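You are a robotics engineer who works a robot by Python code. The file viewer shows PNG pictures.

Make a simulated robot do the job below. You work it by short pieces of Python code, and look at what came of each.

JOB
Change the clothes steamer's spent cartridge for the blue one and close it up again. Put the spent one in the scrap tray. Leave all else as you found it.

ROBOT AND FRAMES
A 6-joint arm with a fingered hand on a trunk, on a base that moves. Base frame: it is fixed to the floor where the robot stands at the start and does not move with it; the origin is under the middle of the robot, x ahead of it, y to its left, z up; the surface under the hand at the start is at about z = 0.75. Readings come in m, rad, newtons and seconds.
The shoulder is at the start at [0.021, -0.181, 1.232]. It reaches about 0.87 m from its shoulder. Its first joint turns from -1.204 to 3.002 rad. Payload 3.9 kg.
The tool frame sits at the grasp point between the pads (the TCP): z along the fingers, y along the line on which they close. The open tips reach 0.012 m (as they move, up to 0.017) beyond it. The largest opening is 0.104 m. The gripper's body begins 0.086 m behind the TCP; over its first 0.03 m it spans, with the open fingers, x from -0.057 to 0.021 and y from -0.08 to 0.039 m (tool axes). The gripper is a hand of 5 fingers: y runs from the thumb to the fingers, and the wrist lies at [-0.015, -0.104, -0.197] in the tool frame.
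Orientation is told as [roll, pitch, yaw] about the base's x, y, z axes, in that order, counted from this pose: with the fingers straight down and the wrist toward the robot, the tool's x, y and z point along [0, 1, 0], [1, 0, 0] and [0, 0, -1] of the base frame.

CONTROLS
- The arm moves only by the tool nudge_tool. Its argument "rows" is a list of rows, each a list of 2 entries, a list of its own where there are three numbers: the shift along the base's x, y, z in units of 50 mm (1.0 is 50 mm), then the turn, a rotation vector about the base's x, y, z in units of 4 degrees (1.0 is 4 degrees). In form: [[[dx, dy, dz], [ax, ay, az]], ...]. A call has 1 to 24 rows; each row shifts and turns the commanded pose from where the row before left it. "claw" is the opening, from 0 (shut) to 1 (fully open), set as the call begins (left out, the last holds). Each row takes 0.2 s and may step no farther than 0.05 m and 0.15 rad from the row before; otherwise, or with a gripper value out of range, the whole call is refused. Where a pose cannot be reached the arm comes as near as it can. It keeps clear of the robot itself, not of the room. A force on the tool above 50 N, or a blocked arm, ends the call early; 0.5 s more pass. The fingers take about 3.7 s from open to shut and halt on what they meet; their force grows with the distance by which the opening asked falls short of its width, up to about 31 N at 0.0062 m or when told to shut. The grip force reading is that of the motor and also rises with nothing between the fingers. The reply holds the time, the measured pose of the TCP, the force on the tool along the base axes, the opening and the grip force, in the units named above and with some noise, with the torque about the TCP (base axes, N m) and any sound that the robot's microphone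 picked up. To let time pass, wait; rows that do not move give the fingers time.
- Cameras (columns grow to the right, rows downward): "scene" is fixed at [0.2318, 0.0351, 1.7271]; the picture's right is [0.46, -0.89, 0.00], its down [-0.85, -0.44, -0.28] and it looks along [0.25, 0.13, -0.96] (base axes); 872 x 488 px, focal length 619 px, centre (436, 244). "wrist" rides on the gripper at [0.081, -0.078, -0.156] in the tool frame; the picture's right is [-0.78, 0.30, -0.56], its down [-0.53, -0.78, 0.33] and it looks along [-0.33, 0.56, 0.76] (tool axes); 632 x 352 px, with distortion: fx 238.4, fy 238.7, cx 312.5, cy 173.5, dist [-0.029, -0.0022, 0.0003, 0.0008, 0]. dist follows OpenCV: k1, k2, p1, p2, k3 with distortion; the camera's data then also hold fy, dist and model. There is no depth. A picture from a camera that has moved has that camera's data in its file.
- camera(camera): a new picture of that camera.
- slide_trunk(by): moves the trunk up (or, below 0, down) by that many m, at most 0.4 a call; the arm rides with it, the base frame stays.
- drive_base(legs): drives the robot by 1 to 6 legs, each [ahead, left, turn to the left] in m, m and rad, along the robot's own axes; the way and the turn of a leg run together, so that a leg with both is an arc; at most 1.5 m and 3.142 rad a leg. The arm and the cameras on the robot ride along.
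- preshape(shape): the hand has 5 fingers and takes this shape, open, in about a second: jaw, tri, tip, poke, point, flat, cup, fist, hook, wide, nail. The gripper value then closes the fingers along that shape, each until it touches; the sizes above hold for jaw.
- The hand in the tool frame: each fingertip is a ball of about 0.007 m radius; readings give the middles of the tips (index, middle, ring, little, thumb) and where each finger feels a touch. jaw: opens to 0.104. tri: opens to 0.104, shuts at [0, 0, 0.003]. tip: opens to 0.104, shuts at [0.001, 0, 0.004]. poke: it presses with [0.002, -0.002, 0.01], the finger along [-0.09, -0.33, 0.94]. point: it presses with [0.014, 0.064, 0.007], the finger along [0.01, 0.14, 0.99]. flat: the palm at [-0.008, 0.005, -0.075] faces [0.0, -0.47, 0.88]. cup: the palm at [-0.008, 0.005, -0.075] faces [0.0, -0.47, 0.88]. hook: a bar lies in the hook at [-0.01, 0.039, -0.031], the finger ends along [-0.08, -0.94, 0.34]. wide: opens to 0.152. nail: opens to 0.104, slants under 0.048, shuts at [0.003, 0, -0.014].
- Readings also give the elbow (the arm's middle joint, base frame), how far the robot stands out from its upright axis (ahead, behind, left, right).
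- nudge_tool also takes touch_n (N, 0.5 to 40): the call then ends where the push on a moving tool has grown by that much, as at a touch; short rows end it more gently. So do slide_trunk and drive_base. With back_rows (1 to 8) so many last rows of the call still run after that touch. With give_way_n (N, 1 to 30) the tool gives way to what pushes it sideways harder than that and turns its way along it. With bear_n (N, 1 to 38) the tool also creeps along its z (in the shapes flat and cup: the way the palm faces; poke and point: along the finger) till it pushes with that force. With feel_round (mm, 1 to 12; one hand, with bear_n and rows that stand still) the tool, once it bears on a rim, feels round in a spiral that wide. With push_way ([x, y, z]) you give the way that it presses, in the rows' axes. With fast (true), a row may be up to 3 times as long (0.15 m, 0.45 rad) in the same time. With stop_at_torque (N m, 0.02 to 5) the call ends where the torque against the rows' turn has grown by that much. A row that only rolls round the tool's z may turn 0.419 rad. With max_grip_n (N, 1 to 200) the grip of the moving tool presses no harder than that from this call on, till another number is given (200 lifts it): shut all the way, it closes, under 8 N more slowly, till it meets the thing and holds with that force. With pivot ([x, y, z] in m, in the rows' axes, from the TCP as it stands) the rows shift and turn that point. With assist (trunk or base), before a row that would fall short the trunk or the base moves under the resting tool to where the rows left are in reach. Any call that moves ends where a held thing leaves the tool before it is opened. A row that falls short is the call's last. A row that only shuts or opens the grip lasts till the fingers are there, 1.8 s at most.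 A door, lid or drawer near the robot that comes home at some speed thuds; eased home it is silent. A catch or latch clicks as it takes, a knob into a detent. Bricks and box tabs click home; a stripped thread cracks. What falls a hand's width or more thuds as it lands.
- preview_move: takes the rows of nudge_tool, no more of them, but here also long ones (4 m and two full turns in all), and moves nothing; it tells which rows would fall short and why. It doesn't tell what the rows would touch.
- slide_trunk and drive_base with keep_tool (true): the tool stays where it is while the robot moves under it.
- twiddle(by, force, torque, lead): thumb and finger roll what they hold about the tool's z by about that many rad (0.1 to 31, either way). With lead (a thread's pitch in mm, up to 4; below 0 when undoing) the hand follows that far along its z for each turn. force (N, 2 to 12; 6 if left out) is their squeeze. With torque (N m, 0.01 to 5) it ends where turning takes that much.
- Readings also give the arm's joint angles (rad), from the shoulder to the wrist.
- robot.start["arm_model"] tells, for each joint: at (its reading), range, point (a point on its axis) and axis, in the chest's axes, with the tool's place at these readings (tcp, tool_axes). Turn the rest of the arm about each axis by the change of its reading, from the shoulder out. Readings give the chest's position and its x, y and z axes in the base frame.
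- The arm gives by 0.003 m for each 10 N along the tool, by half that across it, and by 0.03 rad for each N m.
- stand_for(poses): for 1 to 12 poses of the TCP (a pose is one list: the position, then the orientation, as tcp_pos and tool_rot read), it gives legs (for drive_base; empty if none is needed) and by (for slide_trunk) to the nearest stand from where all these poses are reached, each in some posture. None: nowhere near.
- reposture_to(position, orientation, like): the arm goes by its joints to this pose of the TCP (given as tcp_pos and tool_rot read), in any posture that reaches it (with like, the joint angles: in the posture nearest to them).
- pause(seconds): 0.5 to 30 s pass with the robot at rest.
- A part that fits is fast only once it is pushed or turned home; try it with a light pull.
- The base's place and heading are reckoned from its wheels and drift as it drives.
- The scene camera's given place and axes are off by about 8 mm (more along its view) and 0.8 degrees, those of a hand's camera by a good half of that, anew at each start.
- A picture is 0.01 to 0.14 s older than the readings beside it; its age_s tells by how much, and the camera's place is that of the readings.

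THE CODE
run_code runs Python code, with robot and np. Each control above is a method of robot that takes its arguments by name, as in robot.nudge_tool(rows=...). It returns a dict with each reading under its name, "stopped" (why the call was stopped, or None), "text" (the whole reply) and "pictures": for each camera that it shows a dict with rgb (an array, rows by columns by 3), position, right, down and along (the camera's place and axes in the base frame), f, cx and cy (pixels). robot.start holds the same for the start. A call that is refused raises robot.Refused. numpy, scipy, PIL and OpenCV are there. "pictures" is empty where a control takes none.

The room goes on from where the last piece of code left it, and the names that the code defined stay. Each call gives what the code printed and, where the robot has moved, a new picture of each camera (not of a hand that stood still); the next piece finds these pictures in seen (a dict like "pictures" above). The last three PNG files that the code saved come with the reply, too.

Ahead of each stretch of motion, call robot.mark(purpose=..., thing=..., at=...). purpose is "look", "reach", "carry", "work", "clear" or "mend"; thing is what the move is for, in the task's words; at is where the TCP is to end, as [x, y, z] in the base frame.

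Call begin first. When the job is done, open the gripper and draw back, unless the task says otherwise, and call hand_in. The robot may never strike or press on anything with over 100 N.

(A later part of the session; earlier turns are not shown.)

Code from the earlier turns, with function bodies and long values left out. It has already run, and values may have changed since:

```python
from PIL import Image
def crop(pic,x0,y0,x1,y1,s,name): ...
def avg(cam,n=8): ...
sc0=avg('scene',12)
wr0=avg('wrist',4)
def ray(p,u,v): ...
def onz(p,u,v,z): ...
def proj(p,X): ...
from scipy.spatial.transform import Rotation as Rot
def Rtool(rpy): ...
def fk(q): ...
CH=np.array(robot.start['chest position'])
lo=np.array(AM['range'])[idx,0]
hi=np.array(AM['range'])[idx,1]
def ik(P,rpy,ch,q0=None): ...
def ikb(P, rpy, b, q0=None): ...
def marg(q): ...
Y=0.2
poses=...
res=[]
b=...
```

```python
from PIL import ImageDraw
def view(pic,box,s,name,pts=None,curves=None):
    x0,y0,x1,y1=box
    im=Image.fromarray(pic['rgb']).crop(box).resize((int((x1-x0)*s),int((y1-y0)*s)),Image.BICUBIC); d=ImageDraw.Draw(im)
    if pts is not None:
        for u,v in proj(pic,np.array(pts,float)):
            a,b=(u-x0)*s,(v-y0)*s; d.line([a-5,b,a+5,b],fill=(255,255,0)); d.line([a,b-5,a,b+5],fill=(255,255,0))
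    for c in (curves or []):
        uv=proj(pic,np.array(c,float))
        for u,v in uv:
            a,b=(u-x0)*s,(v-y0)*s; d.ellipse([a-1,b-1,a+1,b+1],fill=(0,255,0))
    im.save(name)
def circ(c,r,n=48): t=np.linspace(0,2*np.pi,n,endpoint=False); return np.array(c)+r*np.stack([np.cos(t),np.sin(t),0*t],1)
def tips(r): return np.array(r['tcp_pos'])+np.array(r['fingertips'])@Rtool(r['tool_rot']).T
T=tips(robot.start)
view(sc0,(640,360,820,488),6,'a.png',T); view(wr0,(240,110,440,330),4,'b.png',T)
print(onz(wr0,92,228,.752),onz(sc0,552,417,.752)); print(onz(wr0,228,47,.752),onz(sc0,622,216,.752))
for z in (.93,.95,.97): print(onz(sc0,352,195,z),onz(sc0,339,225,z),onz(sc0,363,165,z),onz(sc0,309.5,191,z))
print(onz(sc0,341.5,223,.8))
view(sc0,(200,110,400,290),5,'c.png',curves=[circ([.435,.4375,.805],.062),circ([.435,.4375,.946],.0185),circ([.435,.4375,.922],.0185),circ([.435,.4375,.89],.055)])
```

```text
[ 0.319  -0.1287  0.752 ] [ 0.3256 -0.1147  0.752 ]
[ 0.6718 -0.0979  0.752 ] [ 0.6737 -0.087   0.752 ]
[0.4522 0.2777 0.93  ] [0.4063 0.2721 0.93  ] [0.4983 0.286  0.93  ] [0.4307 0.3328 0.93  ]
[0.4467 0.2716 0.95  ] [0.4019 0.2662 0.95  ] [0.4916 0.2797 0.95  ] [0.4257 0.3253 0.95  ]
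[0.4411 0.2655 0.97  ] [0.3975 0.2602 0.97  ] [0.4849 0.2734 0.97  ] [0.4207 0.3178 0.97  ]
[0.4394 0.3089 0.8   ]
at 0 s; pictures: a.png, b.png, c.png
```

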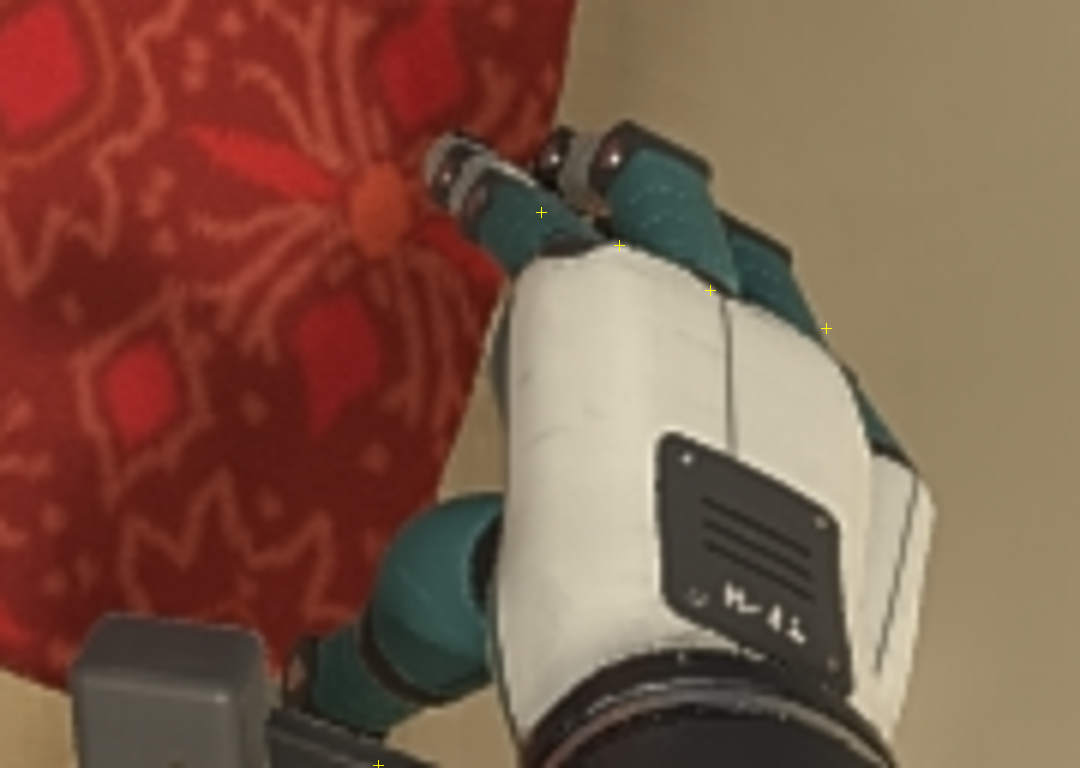

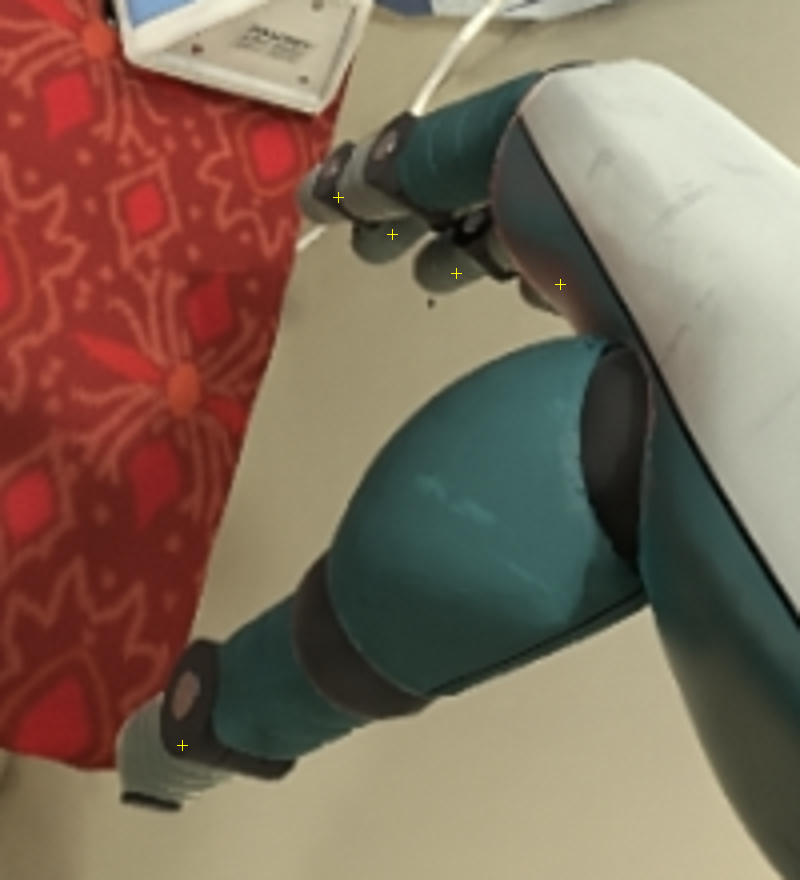

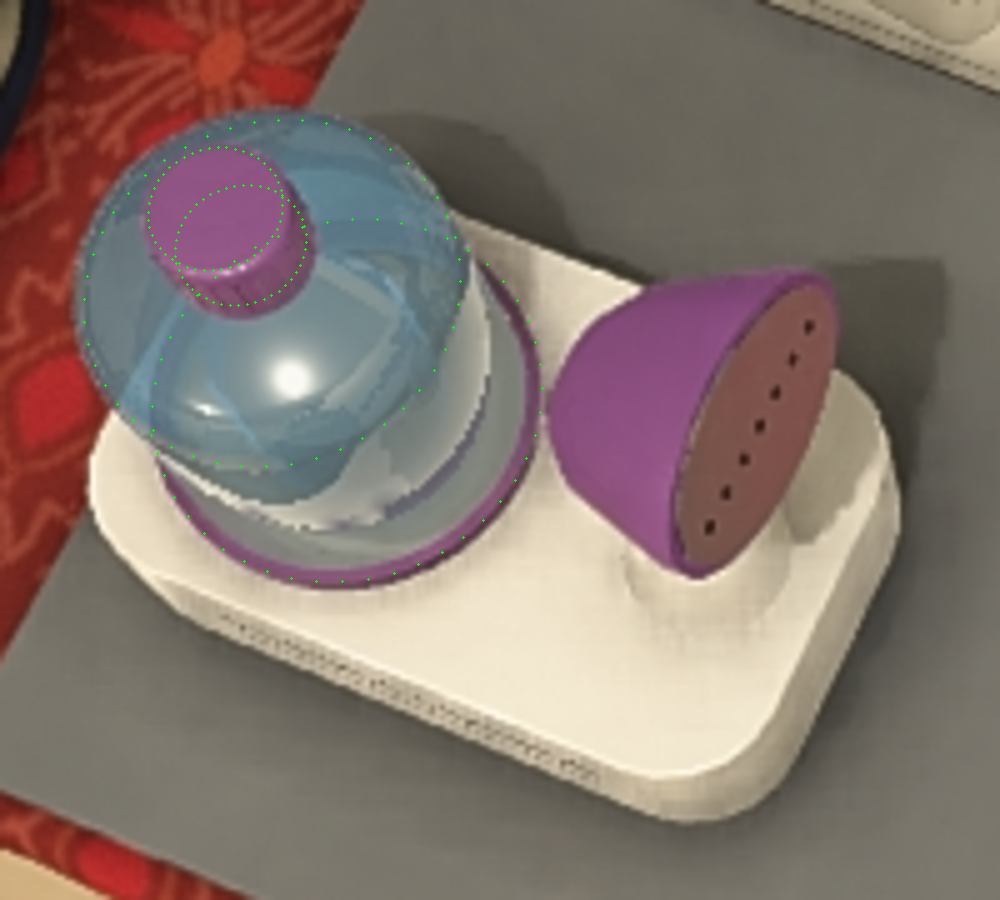

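```python
LOG=[]
def show(r):
    global last
    last=r; LOG.append(r)
    print(r['text'])
robot.mark(purpose='reach',thing='water tank of the clothes steamer',at=[0.435,0.435,0.93])
r=robot.slide_trunk(by=0.05); print(r['stopped'],r['tcp_pos'])
r=robot.drive_base(legs=[[-0.07,0.48,0.2]]); show(r)
```

```text
None [0.3739, -0.2791, 0.9877]
time_s: 4.9
tcp_pos: [0.299, 0.2751, 0.9894]
tool_rot: [0.001, 0.0, 0.185]
force: [-0.6, 0.2, 0.0]
moment: [-0.04, -0.01, -0.01]
finger_gap: 0.1036
finger_force: 0.0
shape: jaw
fingertips: [[0.0062, 0.0579, 0.0027], [-0.0107, 0.0591, 0.0033], [-0.029, 0.0583, 0.0001], [-0.0432, 0.0565, -0.0199], [-0.0003, -0.0588, 0.0022]]
joint angles: [-0.028, 0.487, 0.0, 2.468, 0.374, -1.71, 0.377]
elbow: [-0.0279, 0.1564, 0.9896]
trunk travel left (down, up): [-0.387, 0.071]
robot x, y, heading: [-0.1218, 0.479, 0.185]
stands out: [0.45, 0.292, 0.284, 0.409]
chest position: [-0.1438, 0.473, 1.2835]
chest axes: [[0.9828, 0.1841, -0.0143], [-0.1841, 0.9829, 0.0022], [0.0144, 0.0005, 0.9999]]
at 5 s; pictures: scene, wrist
```

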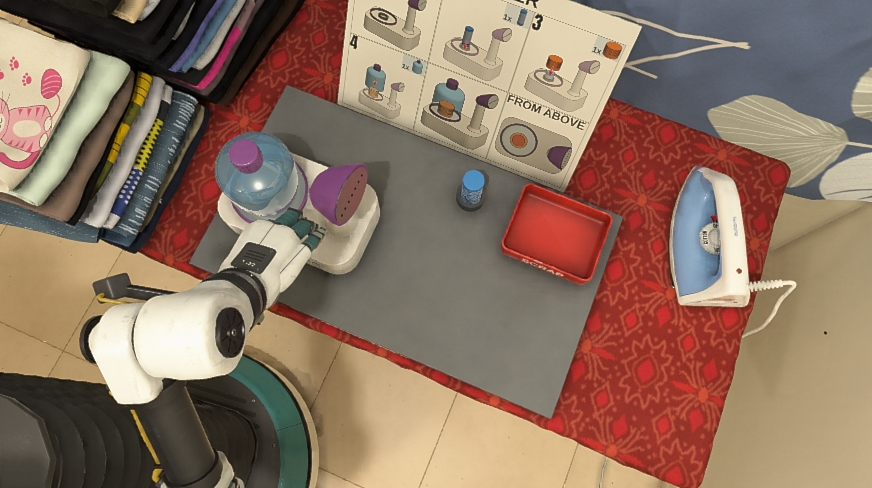

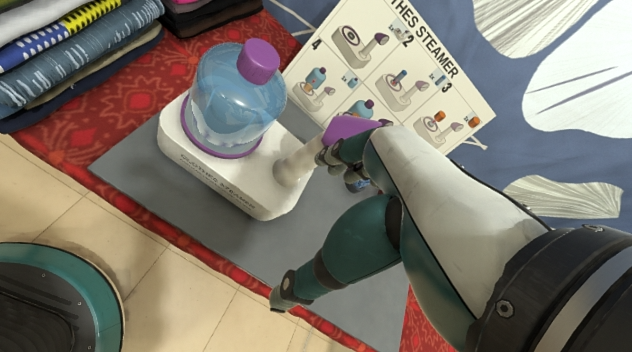

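```python
W=[];S=[]
def snap(n=6):
    w=avg('wrist',n); s=avg('scene',n); w['r']=last; s['r']=last; W.append(w); S.append(s); return w,s
w1,s1=snap()
view(w1,(140,20,340,230),5,'a.png'); view(w1,(270,0,510,170),5,'b.png'); view(w1,(0,0,632,352),2,'c.png')
def tri(obs):
    A=np.zeros((3,3));b=np.zeros(3);rs=[ray(*o) for o in obs]
    for o,d in rs: M=np.eye(3)-np.outer(d,d);A+=M;b+=M@o
    X=np.linalg.solve(A,b); return X,[round(float(np.linalg.norm(np.cross(X-o,d))),4) for o,d in rs]
print(tri([(w1,262.5,54.5),(sc0,243.6,152)]))
print(tri([(w1,88,167),(sc0,191,262)]))
```

```text
(array([0.4271, 0.4158, 0.9673]), [0.009, 0.009])
(array([0.2712, 0.4777, 0.799 ]), [0.0096, 0.0096])
at 5 s; pictures: a.png, b.png, c.png
```

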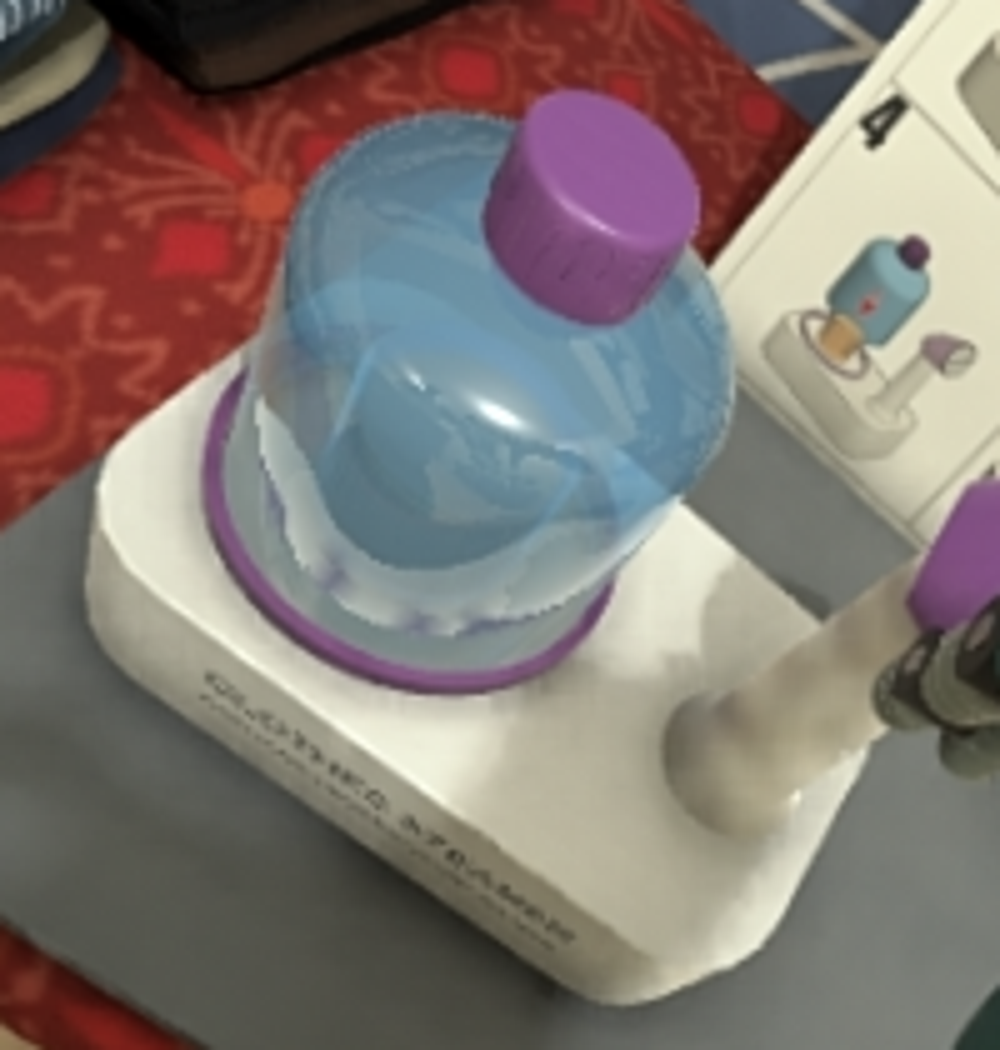

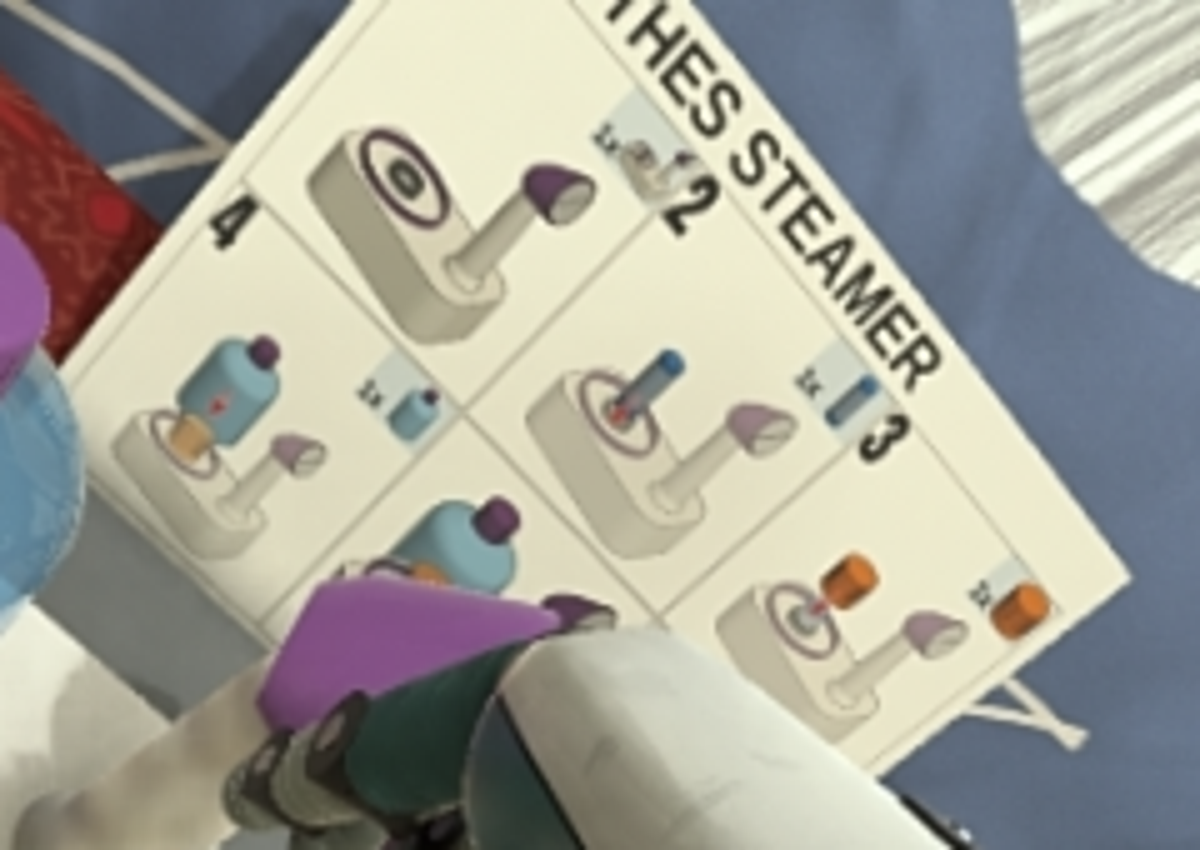

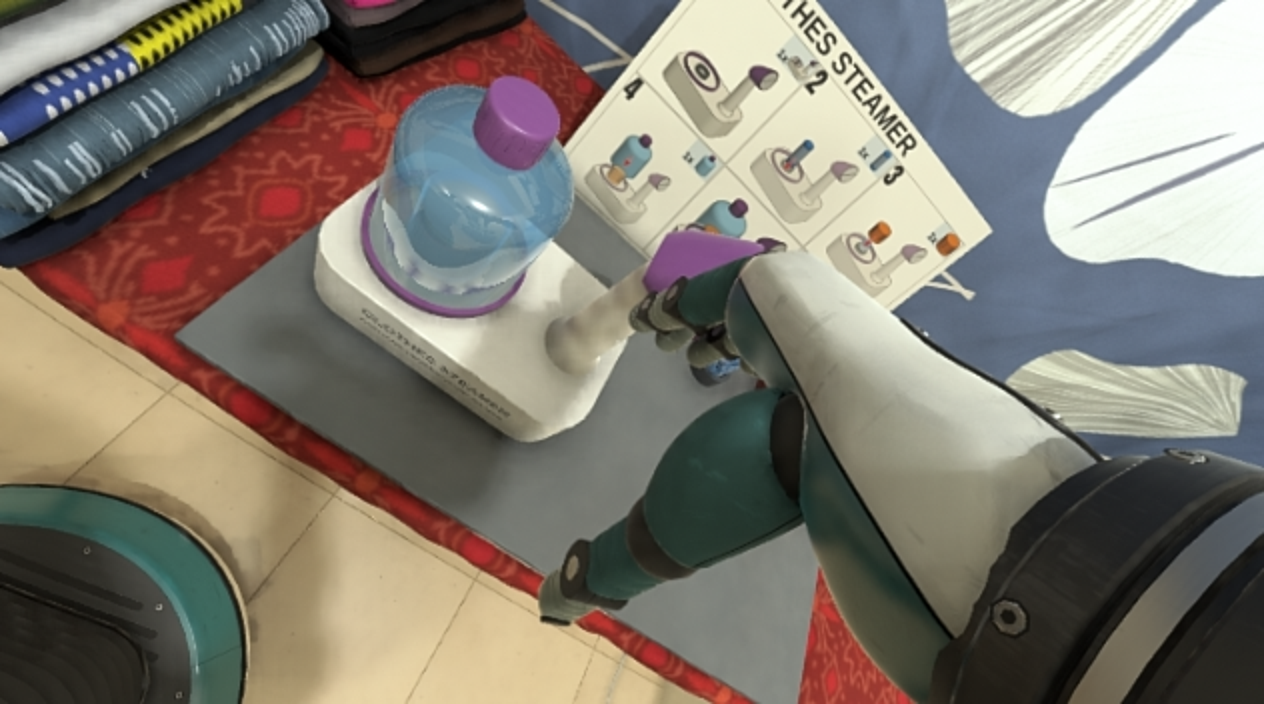

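```python
for z in (.93,.945,.96): print(onz(w1,262.3,54.3,z))
print(onz(w1,88,167,.752))
ringpx=[(140+x/5,20+y/5) for x,y in [(225,392),(203,460),(220,545),(270,615),(350,672),(440,694),(530,678),(590,635)]]
def fitc(P):
    P=np.array(P);A=np.c_[2*P[:,:2],np.ones(len(P))];s=np.linalg.lstsq(A,(P[:,:2]**2).sum(1),rcond=None)[0];r=np.sqrt(s[2]+s[0]**2+s[1]**2)
    return s[:2],r,np.std(np.linalg.norm(P[:,:2]-s[:2],axis=1))
for z in (.80,.805,.81): print(z,fitc([onz(w1,*p,z) for p in ringpx]))
for z in (.94,.96,.98): print('head',onz(w1,335,116.5,z),onz(w1,381,121.5,z))
print('stem',onz(w1,286.5,172,.8))
cmdP=np.array(last['tcp_pos']); cmdR=Rot.from_euler('xyz',last['tool_rot'])
from scipy.interpolate import PchipInterpolator
def mkrows(way,step=0.03,astep=0.1,ease=True,P0=None,Rs=None):
    # way: list of (pos, rpy or None); smooth path through them
    P0=cmdP if P0 is None else P0; Rs=cmdR if Rs is None else Rs
    X=[np.r_[P0,Rs.as_euler('xyz')]]
    for p,e in way: X.append(np.r_[p,X[-1][3:] if e is None else e])
    X=np.array(X); d=np.maximum(np.linalg.norm(np.diff(X[:,:3],axis=0),axis=1)/step,np.linalg.norm(np.diff(X[:,3:],axis=0),axis=1)/astep)+1e-6
    s=np.r_[0,np.cumsum(d)]; f=PchipInterpolator(s,X)
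    n=int(np.ceil(s[-1]))
    w=np.ones(max(n,1))
    if ease and n>=2: w=np.r_[.5,np.ones(n-1),.5]
    assert len(w)<=24,len(w)
    Q=f(np.r_[0,np.cumsum(w)]/w.sum()*s[-1]); rows=[]
    for a,b in zip(Q[:-1],Q[1:]):
        rv=(Rot.from_euler('xyz',b[3:])*Rot.from_euler('xyz',a[3:]).inv()).as_rotvec()
        rows.append([((b[:3]-a[:3])/0.05).tolist(),(np.degrees(rv)/4).tolist()])
    return rows,Q[-1]
def go(way,step=0.03,astep=0.1,still=0,**kw):
    global cmdP,cmdR
    rows,Q=mkrows(way,step,astep); rows+=[[[0,0,0],[0,0,0]]]*still
    r=robot.nudge_tool(rows=rows,**kw)
    if r['stopped']: cmdP=np.array(r['tcp_pos']); cmdR=Rot.from_euler('xyz',r['tool_rot'])
    else: cmdP=Q[:3]; cmdR=Rot.from_euler('xyz',Q[3:])
    show(r); return r
def prev(way,**k): print(robot.preview_move(rows=mkrows(way,**k)[0])['text'])
prev([([.35,.36,1.0],[0,0,.2]),([.425,.42,.99],[0,0,.2])])
prev([([.425,.42,.99],[0,0,.2]),([.425,.42,.82],None),([.425,.42,1.01],None),([.32,.35,1.01],None),([.32,.23,1.0],[0,0,0]),([.40,.06,.92],[0,0,-.3]),([.58,.14,.80],[0,0,-.2])],step=0.06)
```

```text
[0.4654 0.4205 0.93  ]
[0.4474 0.4149 0.945 ]
[0.4295 0.4094 0.96  ]
[0.2717 0.4877 0.752 ]
0.8 (array([0.4392, 0.4118]), np.float64(0.06588535930890152), np.float64(0.00040103262216492527))
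0.805 (array([0.4359, 0.4108]), np.float64(0.06492716618340626), np.float64(0.00039520026873031167))
0.81 (array([0.4326, 0.4098]), np.float64(0.06396897305791686), np.float64(0.0003893679152956736))
head [0.4717 0.2986 0.94  ] [0.5491 0.2322 0.94  ]
head [0.446  0.3028 0.96  ] [0.5158 0.2429 0.96  ]
head [0.4203 0.307  0.98  ] [0.4825 0.2536 0.98  ]
stem [0.4467 0.2812 0.8   ]
would fall short: row 5, 6, 7, 8 (row 5: the arm would meet the robot's body; short by 0.017 m and 0.0 rad; the last pose is in reach with the trunk moved by -0.1 m; with assist the robot looks for a place from which the rows are in reach)
fingertips at the last pose, as now bent (base frame): [[0.481, 0.439, 0.988], [0.486, 0.423, 0.987], [0.489, 0.406, 0.991], [0.49, 0.391, 1.01], [0.368, 0.41, 0.989]]
would fall short: row 3, 4, 5, 6, 7, 8, 9, 10, 11, 12, 15, 16, 17 (row 3: the arm would meet the robot's body; short by 0.03 m and 0.0 rad; another posture of the arm reaches the last pose; with assist the robot looks for a place from which the rows are in reach)
fingertips at the last pose, as now bent (base frame): [[0.639, 0.136, 0.798], [0.637, 0.12, 0.797], [0.633, 0.103, 0.801], [0.628, 0.089, 0.82], [0.523, 0.154, 0.799]]
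at 5 s; pictures: scene, wrist
```

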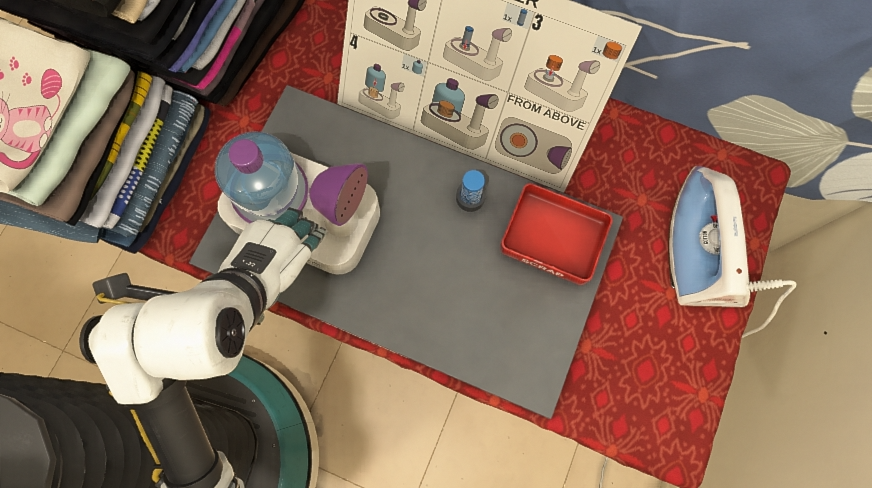

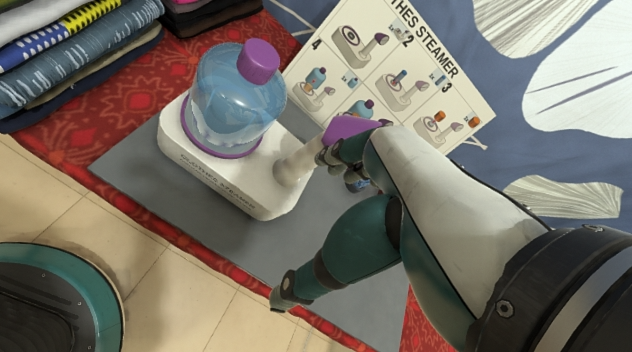

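```python
def can(P,e):
    rv=(Rot.from_euler('xyz',e)*cmdR.inv()).as_rotvec()
    t=robot.preview_move(rows=[[((np.array(P)-cmdP)/.05).tolist(),(np.degrees(rv)/4).tolist()]])['text'].split('\n')[0]
    return t[:130]
B=(-0.1218,0.479,0.181,0.05)
for yaw in (.2,.35,.5,.65):
    for z in (1.02,.94,.88,.82):
        print(yaw,z,ikb([.436,.413,z],[0,0,yaw],B)[0],can([.436,.413,z],[0,0,yaw]))
for P,e in [([.595,.128,.80],[0,0,-.2]),([.595,.09,.80],[0,0,-.2]),([.595,.09,.80],[0,0,-.4]),([.595,.06,.80],[0,0,-.4]),([.58,-.04,.80],[0,-.4,-.5]),([.41,.02,.90],[0,0,-.3]),([.41,.02,.98],[0,0,-.3]),([.32,.2,1.0],[0,0,0])]: print(P,e,ikb(P,e,B)[0],can(P,e))
```

```text
0.2 1.02 [ 0.5654 -0.229   1.8774 -0.2197 -1.7505 -0.0827] every row is in reach
0.2 0.94 [ 0.4183 -0.2107  1.8    -0.1921 -1.5289 -0.0631] would fall short: row 1 (row 1: the arm would meet the robot's body; short by 0.027 m and 0.0 rad; the last pose is in reach with 
0.2 0.88 [ 0.3396 -0.1908  1.7005 -0.1723 -1.3531 -0.0427] would fall short: row 1 (row 1: the arm would meet the robot's body; short by 0.027 m and 0.0 rad; the last pose is in reach with 
0.2 0.82 [ 0.2915 -0.1688  1.5638 -0.1571 -1.1703 -0.0186] would fall short: row 1 (row 1: the arm would meet the robot's body; short by 0.008 m and 0.0 rad; another posture of the arm reac
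0.35 1.02 [ 0.5713 -0.1727  1.8926 -0.0721 -1.7853 -0.1691] every row is in reach
0.35 0.94 [ 0.4257 -0.1584  1.814  -0.0521 -1.5623 -0.1744] every row is in reach
0.35 0.88 [ 0.3479 -0.1432  1.7143 -0.0348 -1.3855 -0.1753] every row is in reach
0.35 0.82 [ 0.3005 -0.1265  1.5782 -0.0176 -1.2024 -0.1756] every row is in reach
0.5 1.02 [ 0.5804 -0.1142  1.897   0.0783 -1.8174 -0.2478] every row is in reach
0.5 0.94 [ 0.4377 -0.1045  1.8165  0.0878 -1.5968 -0.2787] every row is in reach
0.5 0.88 [ 0.3617 -0.0943  1.7161  0.1006 -1.4221 -0.3006] every row is in reach
0.5 0.82 [ 0.3158 -0.0831  1.58    0.1177 -1.2417 -0.3243] every row is in reach
0.65 1.02 [ 0.5934 -0.0566  1.8897  0.2274 -1.8456 -0.3239] every row is in reach
0.65 0.94 [ 0.4547 -0.0522  1.807   0.2244 -1.6312 -0.3801] every row is in reach
0.65 0.88 [ 0.3813 -0.047   1.7055  0.2312 -1.4615 -0.4221] every row is in reach
0.65 0.82 [ 0.3377 -0.0411  1.5685  0.246  -1.2864 -0.467 ] every row is in reach
[0.595, 0.128, 0.8] [0, 0, -0.2] [ 1.0047  0.3303  0.2191  0.1508 -0.5534  0.0699] would fall short: row 1 (row 1: the arm is stretched; short by 0.013 m and 0.017 rad; the last pose is in reach with the trunk mov
[0.595, 0.09, 0.8] [0, 0, -0.2] [ 0.991   0.3857  0.2341  0.2397 -0.5439 -0.0181] would fall short: row 1 (row 1: the arm is stretched; short by 0.024 m and 0.017 rad; the last pose is in reach with the trunk mov
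[0.595, 0.09, 0.8] [0, 0, -0.4] [ 0.9945  0.3535  0.1886 -0.0325 -0.5229  0.3807] would fall short: row 1 (row 1: the arm is stretched; short by 0.022 m and 0.035 rad; the last pose is in reach with the trunk mov
[0.595, 0.06, 0.8] [0, 0, -0.4] [ 0.983   0.3955  0.2011  0.0368 -0.5079  0.3119] would fall short: row 1 (row 1: the arm is stretched; short by 0.032 m and 0.052 rad; the last pose is in reach with the trunk mov
[0.58, -0.04, 0.8] [0, -0.4, -0.5] [ 0.7639  0.5165  0.2138 -0.6278 -0.0745  1.1144] would fall short: row 1 (row 1: the arm is stretched; short by 0.028 m and 0.052 rad; the last pose is in reach with the trunk mov
[0.41, 0.02, 0.9] [0, 0, -0.3] [-0.0722  1.0099  1.6922  0.5968 -1.0017  0.7126] every row is in reach
[0.41, 0.02, 0.98] [0, 0, -0.3] [-0.2653  1.4369  1.8256  0.8136 -0.8957  1.0022] would fall short: row 1 (row 1: the arm can't take that pose from this posture; short by 0.205 m and 0.367 rad; another posture of
[0.32, 0.2, 1.0] [0, 0, 0] [-0.2658  1.2307  2.4067  0.5688 -1.2791  1.0341] would fall short: row 1 (row 1: the arm can't take that pose from this posture; short by 0.025 m and 0.052 rad; the last pose is i
at 5 s; pictures: scene, wrist
```

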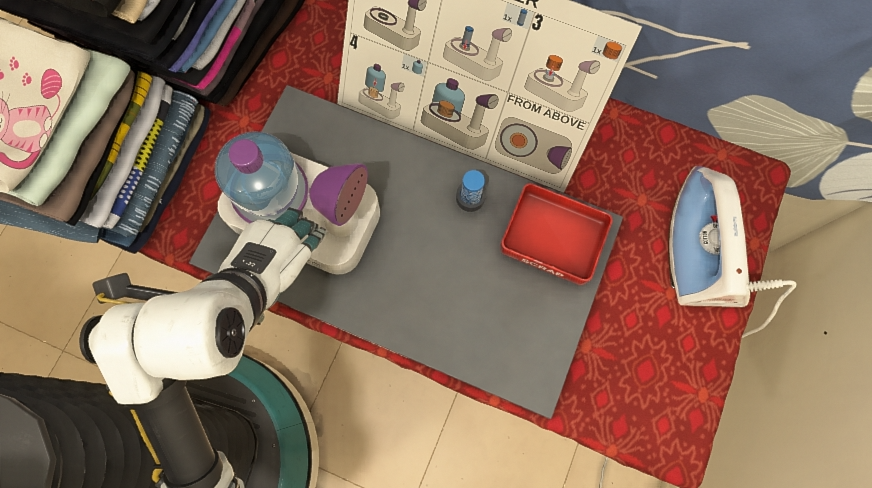

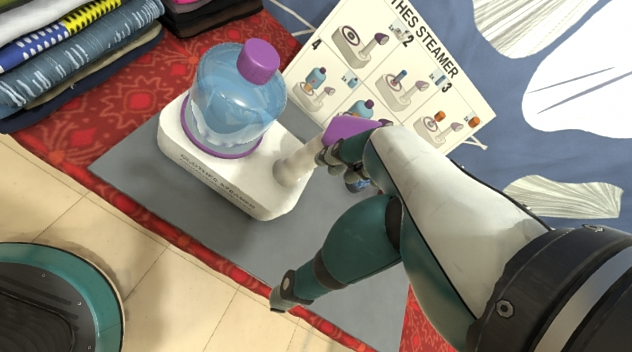

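```python
YS=0.38
way=[([.35,.36,1.0],[0,0,.32]),([.433,.413,.985],[0,0,YS])]
prev(way)
robot.mark(purpose='reach',thing='water tank of the clothes steamer',at=[0.436,0.413,0.943])
r=robot.preshape(shape='tri'); print(r['fingertips'])
r=go(way,claw=0.72)
w2,s2=snap()
view(w2,(180,110,440,350),4,'a.png',tips(r),[circ([.436,.411,.954],.019),circ([.436,.411,.805],.065)])
```

```text
every row is in reach
fingertips at the last pose, as now bent (base frame): [[0.485, 0.442, 0.983], [0.493, 0.427, 0.982], [0.499, 0.411, 0.986], [0.503, 0.396, 1.005], [0.379, 0.393, 0.984]]
[[0.009, 0.0578, 0.0032], [-0.0088, 0.0589, 0.0038], [-0.0247, -0.006, -0.0514], [-0.037, -0.0085, -0.0569], [-0.0003, -0.0588, 0.0022]]
time_s: 8.4
tcp_pos: [0.4338, 0.4148, 0.9839]
tool_rot: [0.002, -0.002, 0.378]
force: [0.6, -1.0, -0.4]
moment: [0.01, 0.02, 0.0]
finger_gap: 0.0746
finger_force: 0.1
shape: tri
fingertips: [[0.0073, 0.0446, 0.0047], [-0.0089, 0.0445, 0.0039], [-0.025, -0.0065, -0.0553], [-0.0352, -0.0076, -0.0623], [-0.0005, -0.0447, 0.0021]]
joint angles: [0.48, -0.157, 0.0, 1.862, -0.037, -1.689, -0.185]
elbow: [0.0862, 0.3851, 1.0061]
joints allow a turn about the tool's z of: [0.0, -1.222]
trunk travel left (down, up): [-0.387, 0.071]
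robot x, y, heading: [-0.1218, 0.4789, 0.185]
stands out: [0.606, 0.292, 0.284, 0.284]
chest position: [-0.143, 0.4745, 1.2829]
chest axes: [[0.9828, 0.184, -0.0156], [-0.184, 0.9829, 0.0016], [0.0156, 0.0013, 0.9999]]
at 8 s; pictures: scene, wrist, a.png
```

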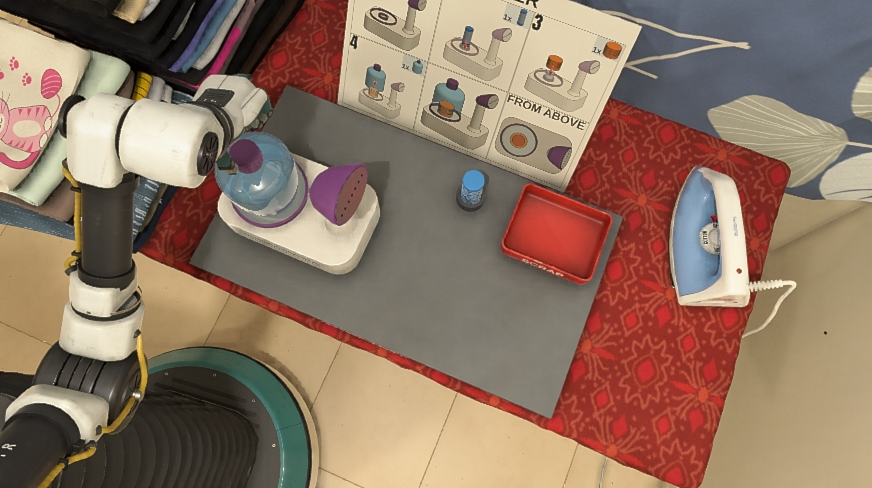

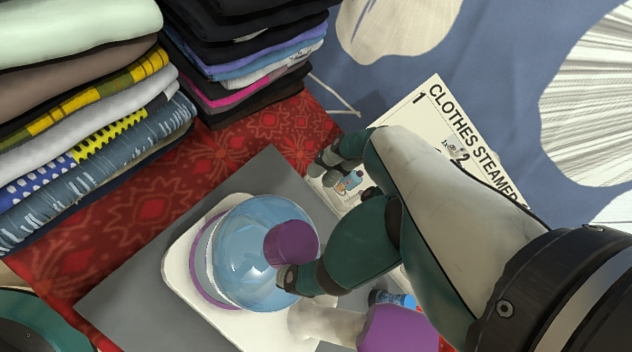

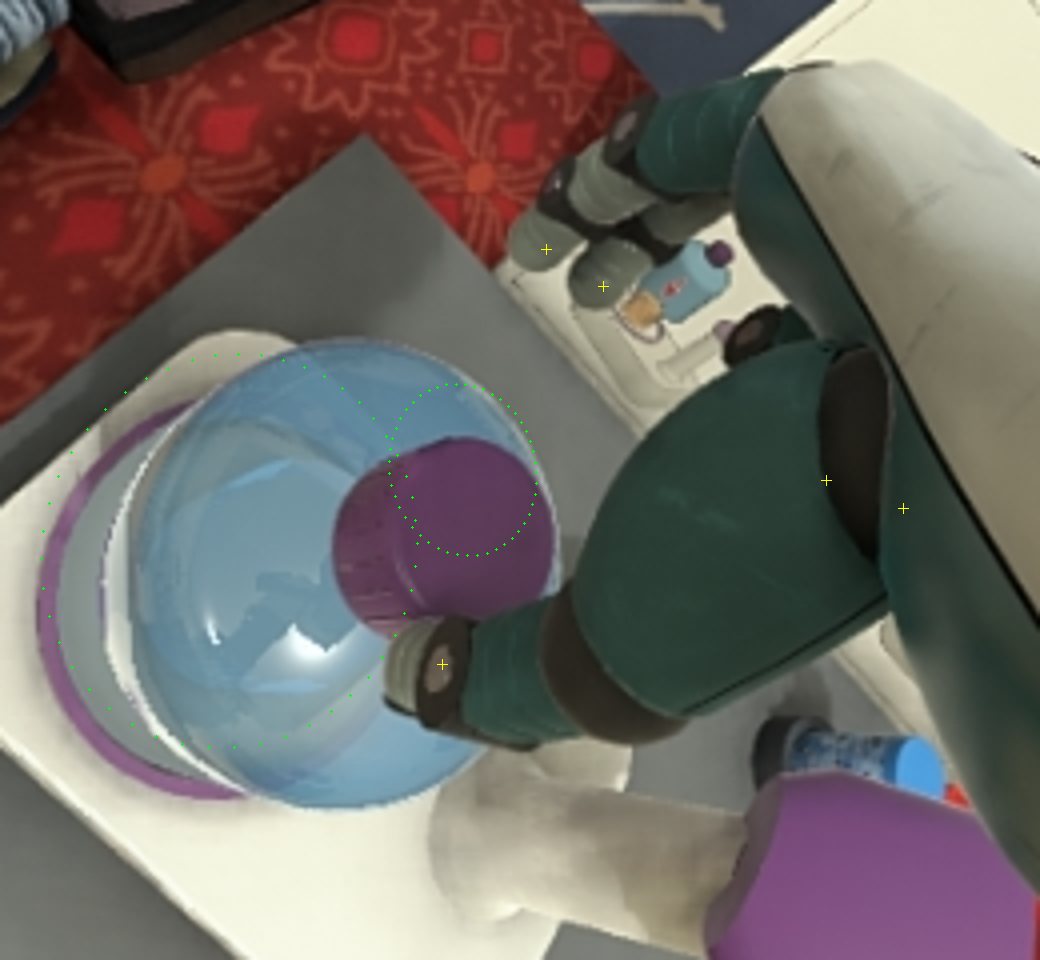

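```python
print('knob',tri([(w1,262.3,54.3),(w2,180+482/4,110+530/4)]))
print('matFL',tri([(w1,88,167),(w2,74.5,306)]))
def grid(pic,box,s,name,st=10,gain=1.0):
    x0,y0,x1,y1=box
    rgb=np.clip(255*(pic['rgb']/255.)**(1/gain),0,255).astype(np.uint8)
    im=Image.fromarray(rgb).crop(box).resize((int((x1-x0)*s),int((y1-y0)*s)),Image.BICUBIC); im.save(name)
grid(w2,(40,60,400,352),4,'a.png',gain=1.3); grid(w1,(0,0,360,260),4,'b.png',gain=1.3); grid(sc0,(120,0,420,300),4,'c.png',gain=1.3)
d=np.abs(s2['rgb'].astype(int)-sc0['rgb']).sum(2)
def purple(p): 
    a=p['rgb'].astype(float); return (a[...,0]>a[...,1]*1.25)&(a[...,2]>a[...,1]*1.25)
for p_ in (sc0,s2):
    m=purple(p_)[135:178,225:268]; print(m.sum(),np.argwhere(m).mean(0))
```

```text
knob (array([0.4198, 0.4052, 0.9696]), [0.0015, 0.0015])
matFL (array([0.2701, 0.4827, 0.7641]), [0.0006, 0.0006])
843 [20.3843 20.1447]
691 [19.2388 20.7395]
at 8 s; pictures: a.png, b.png, c.png
```

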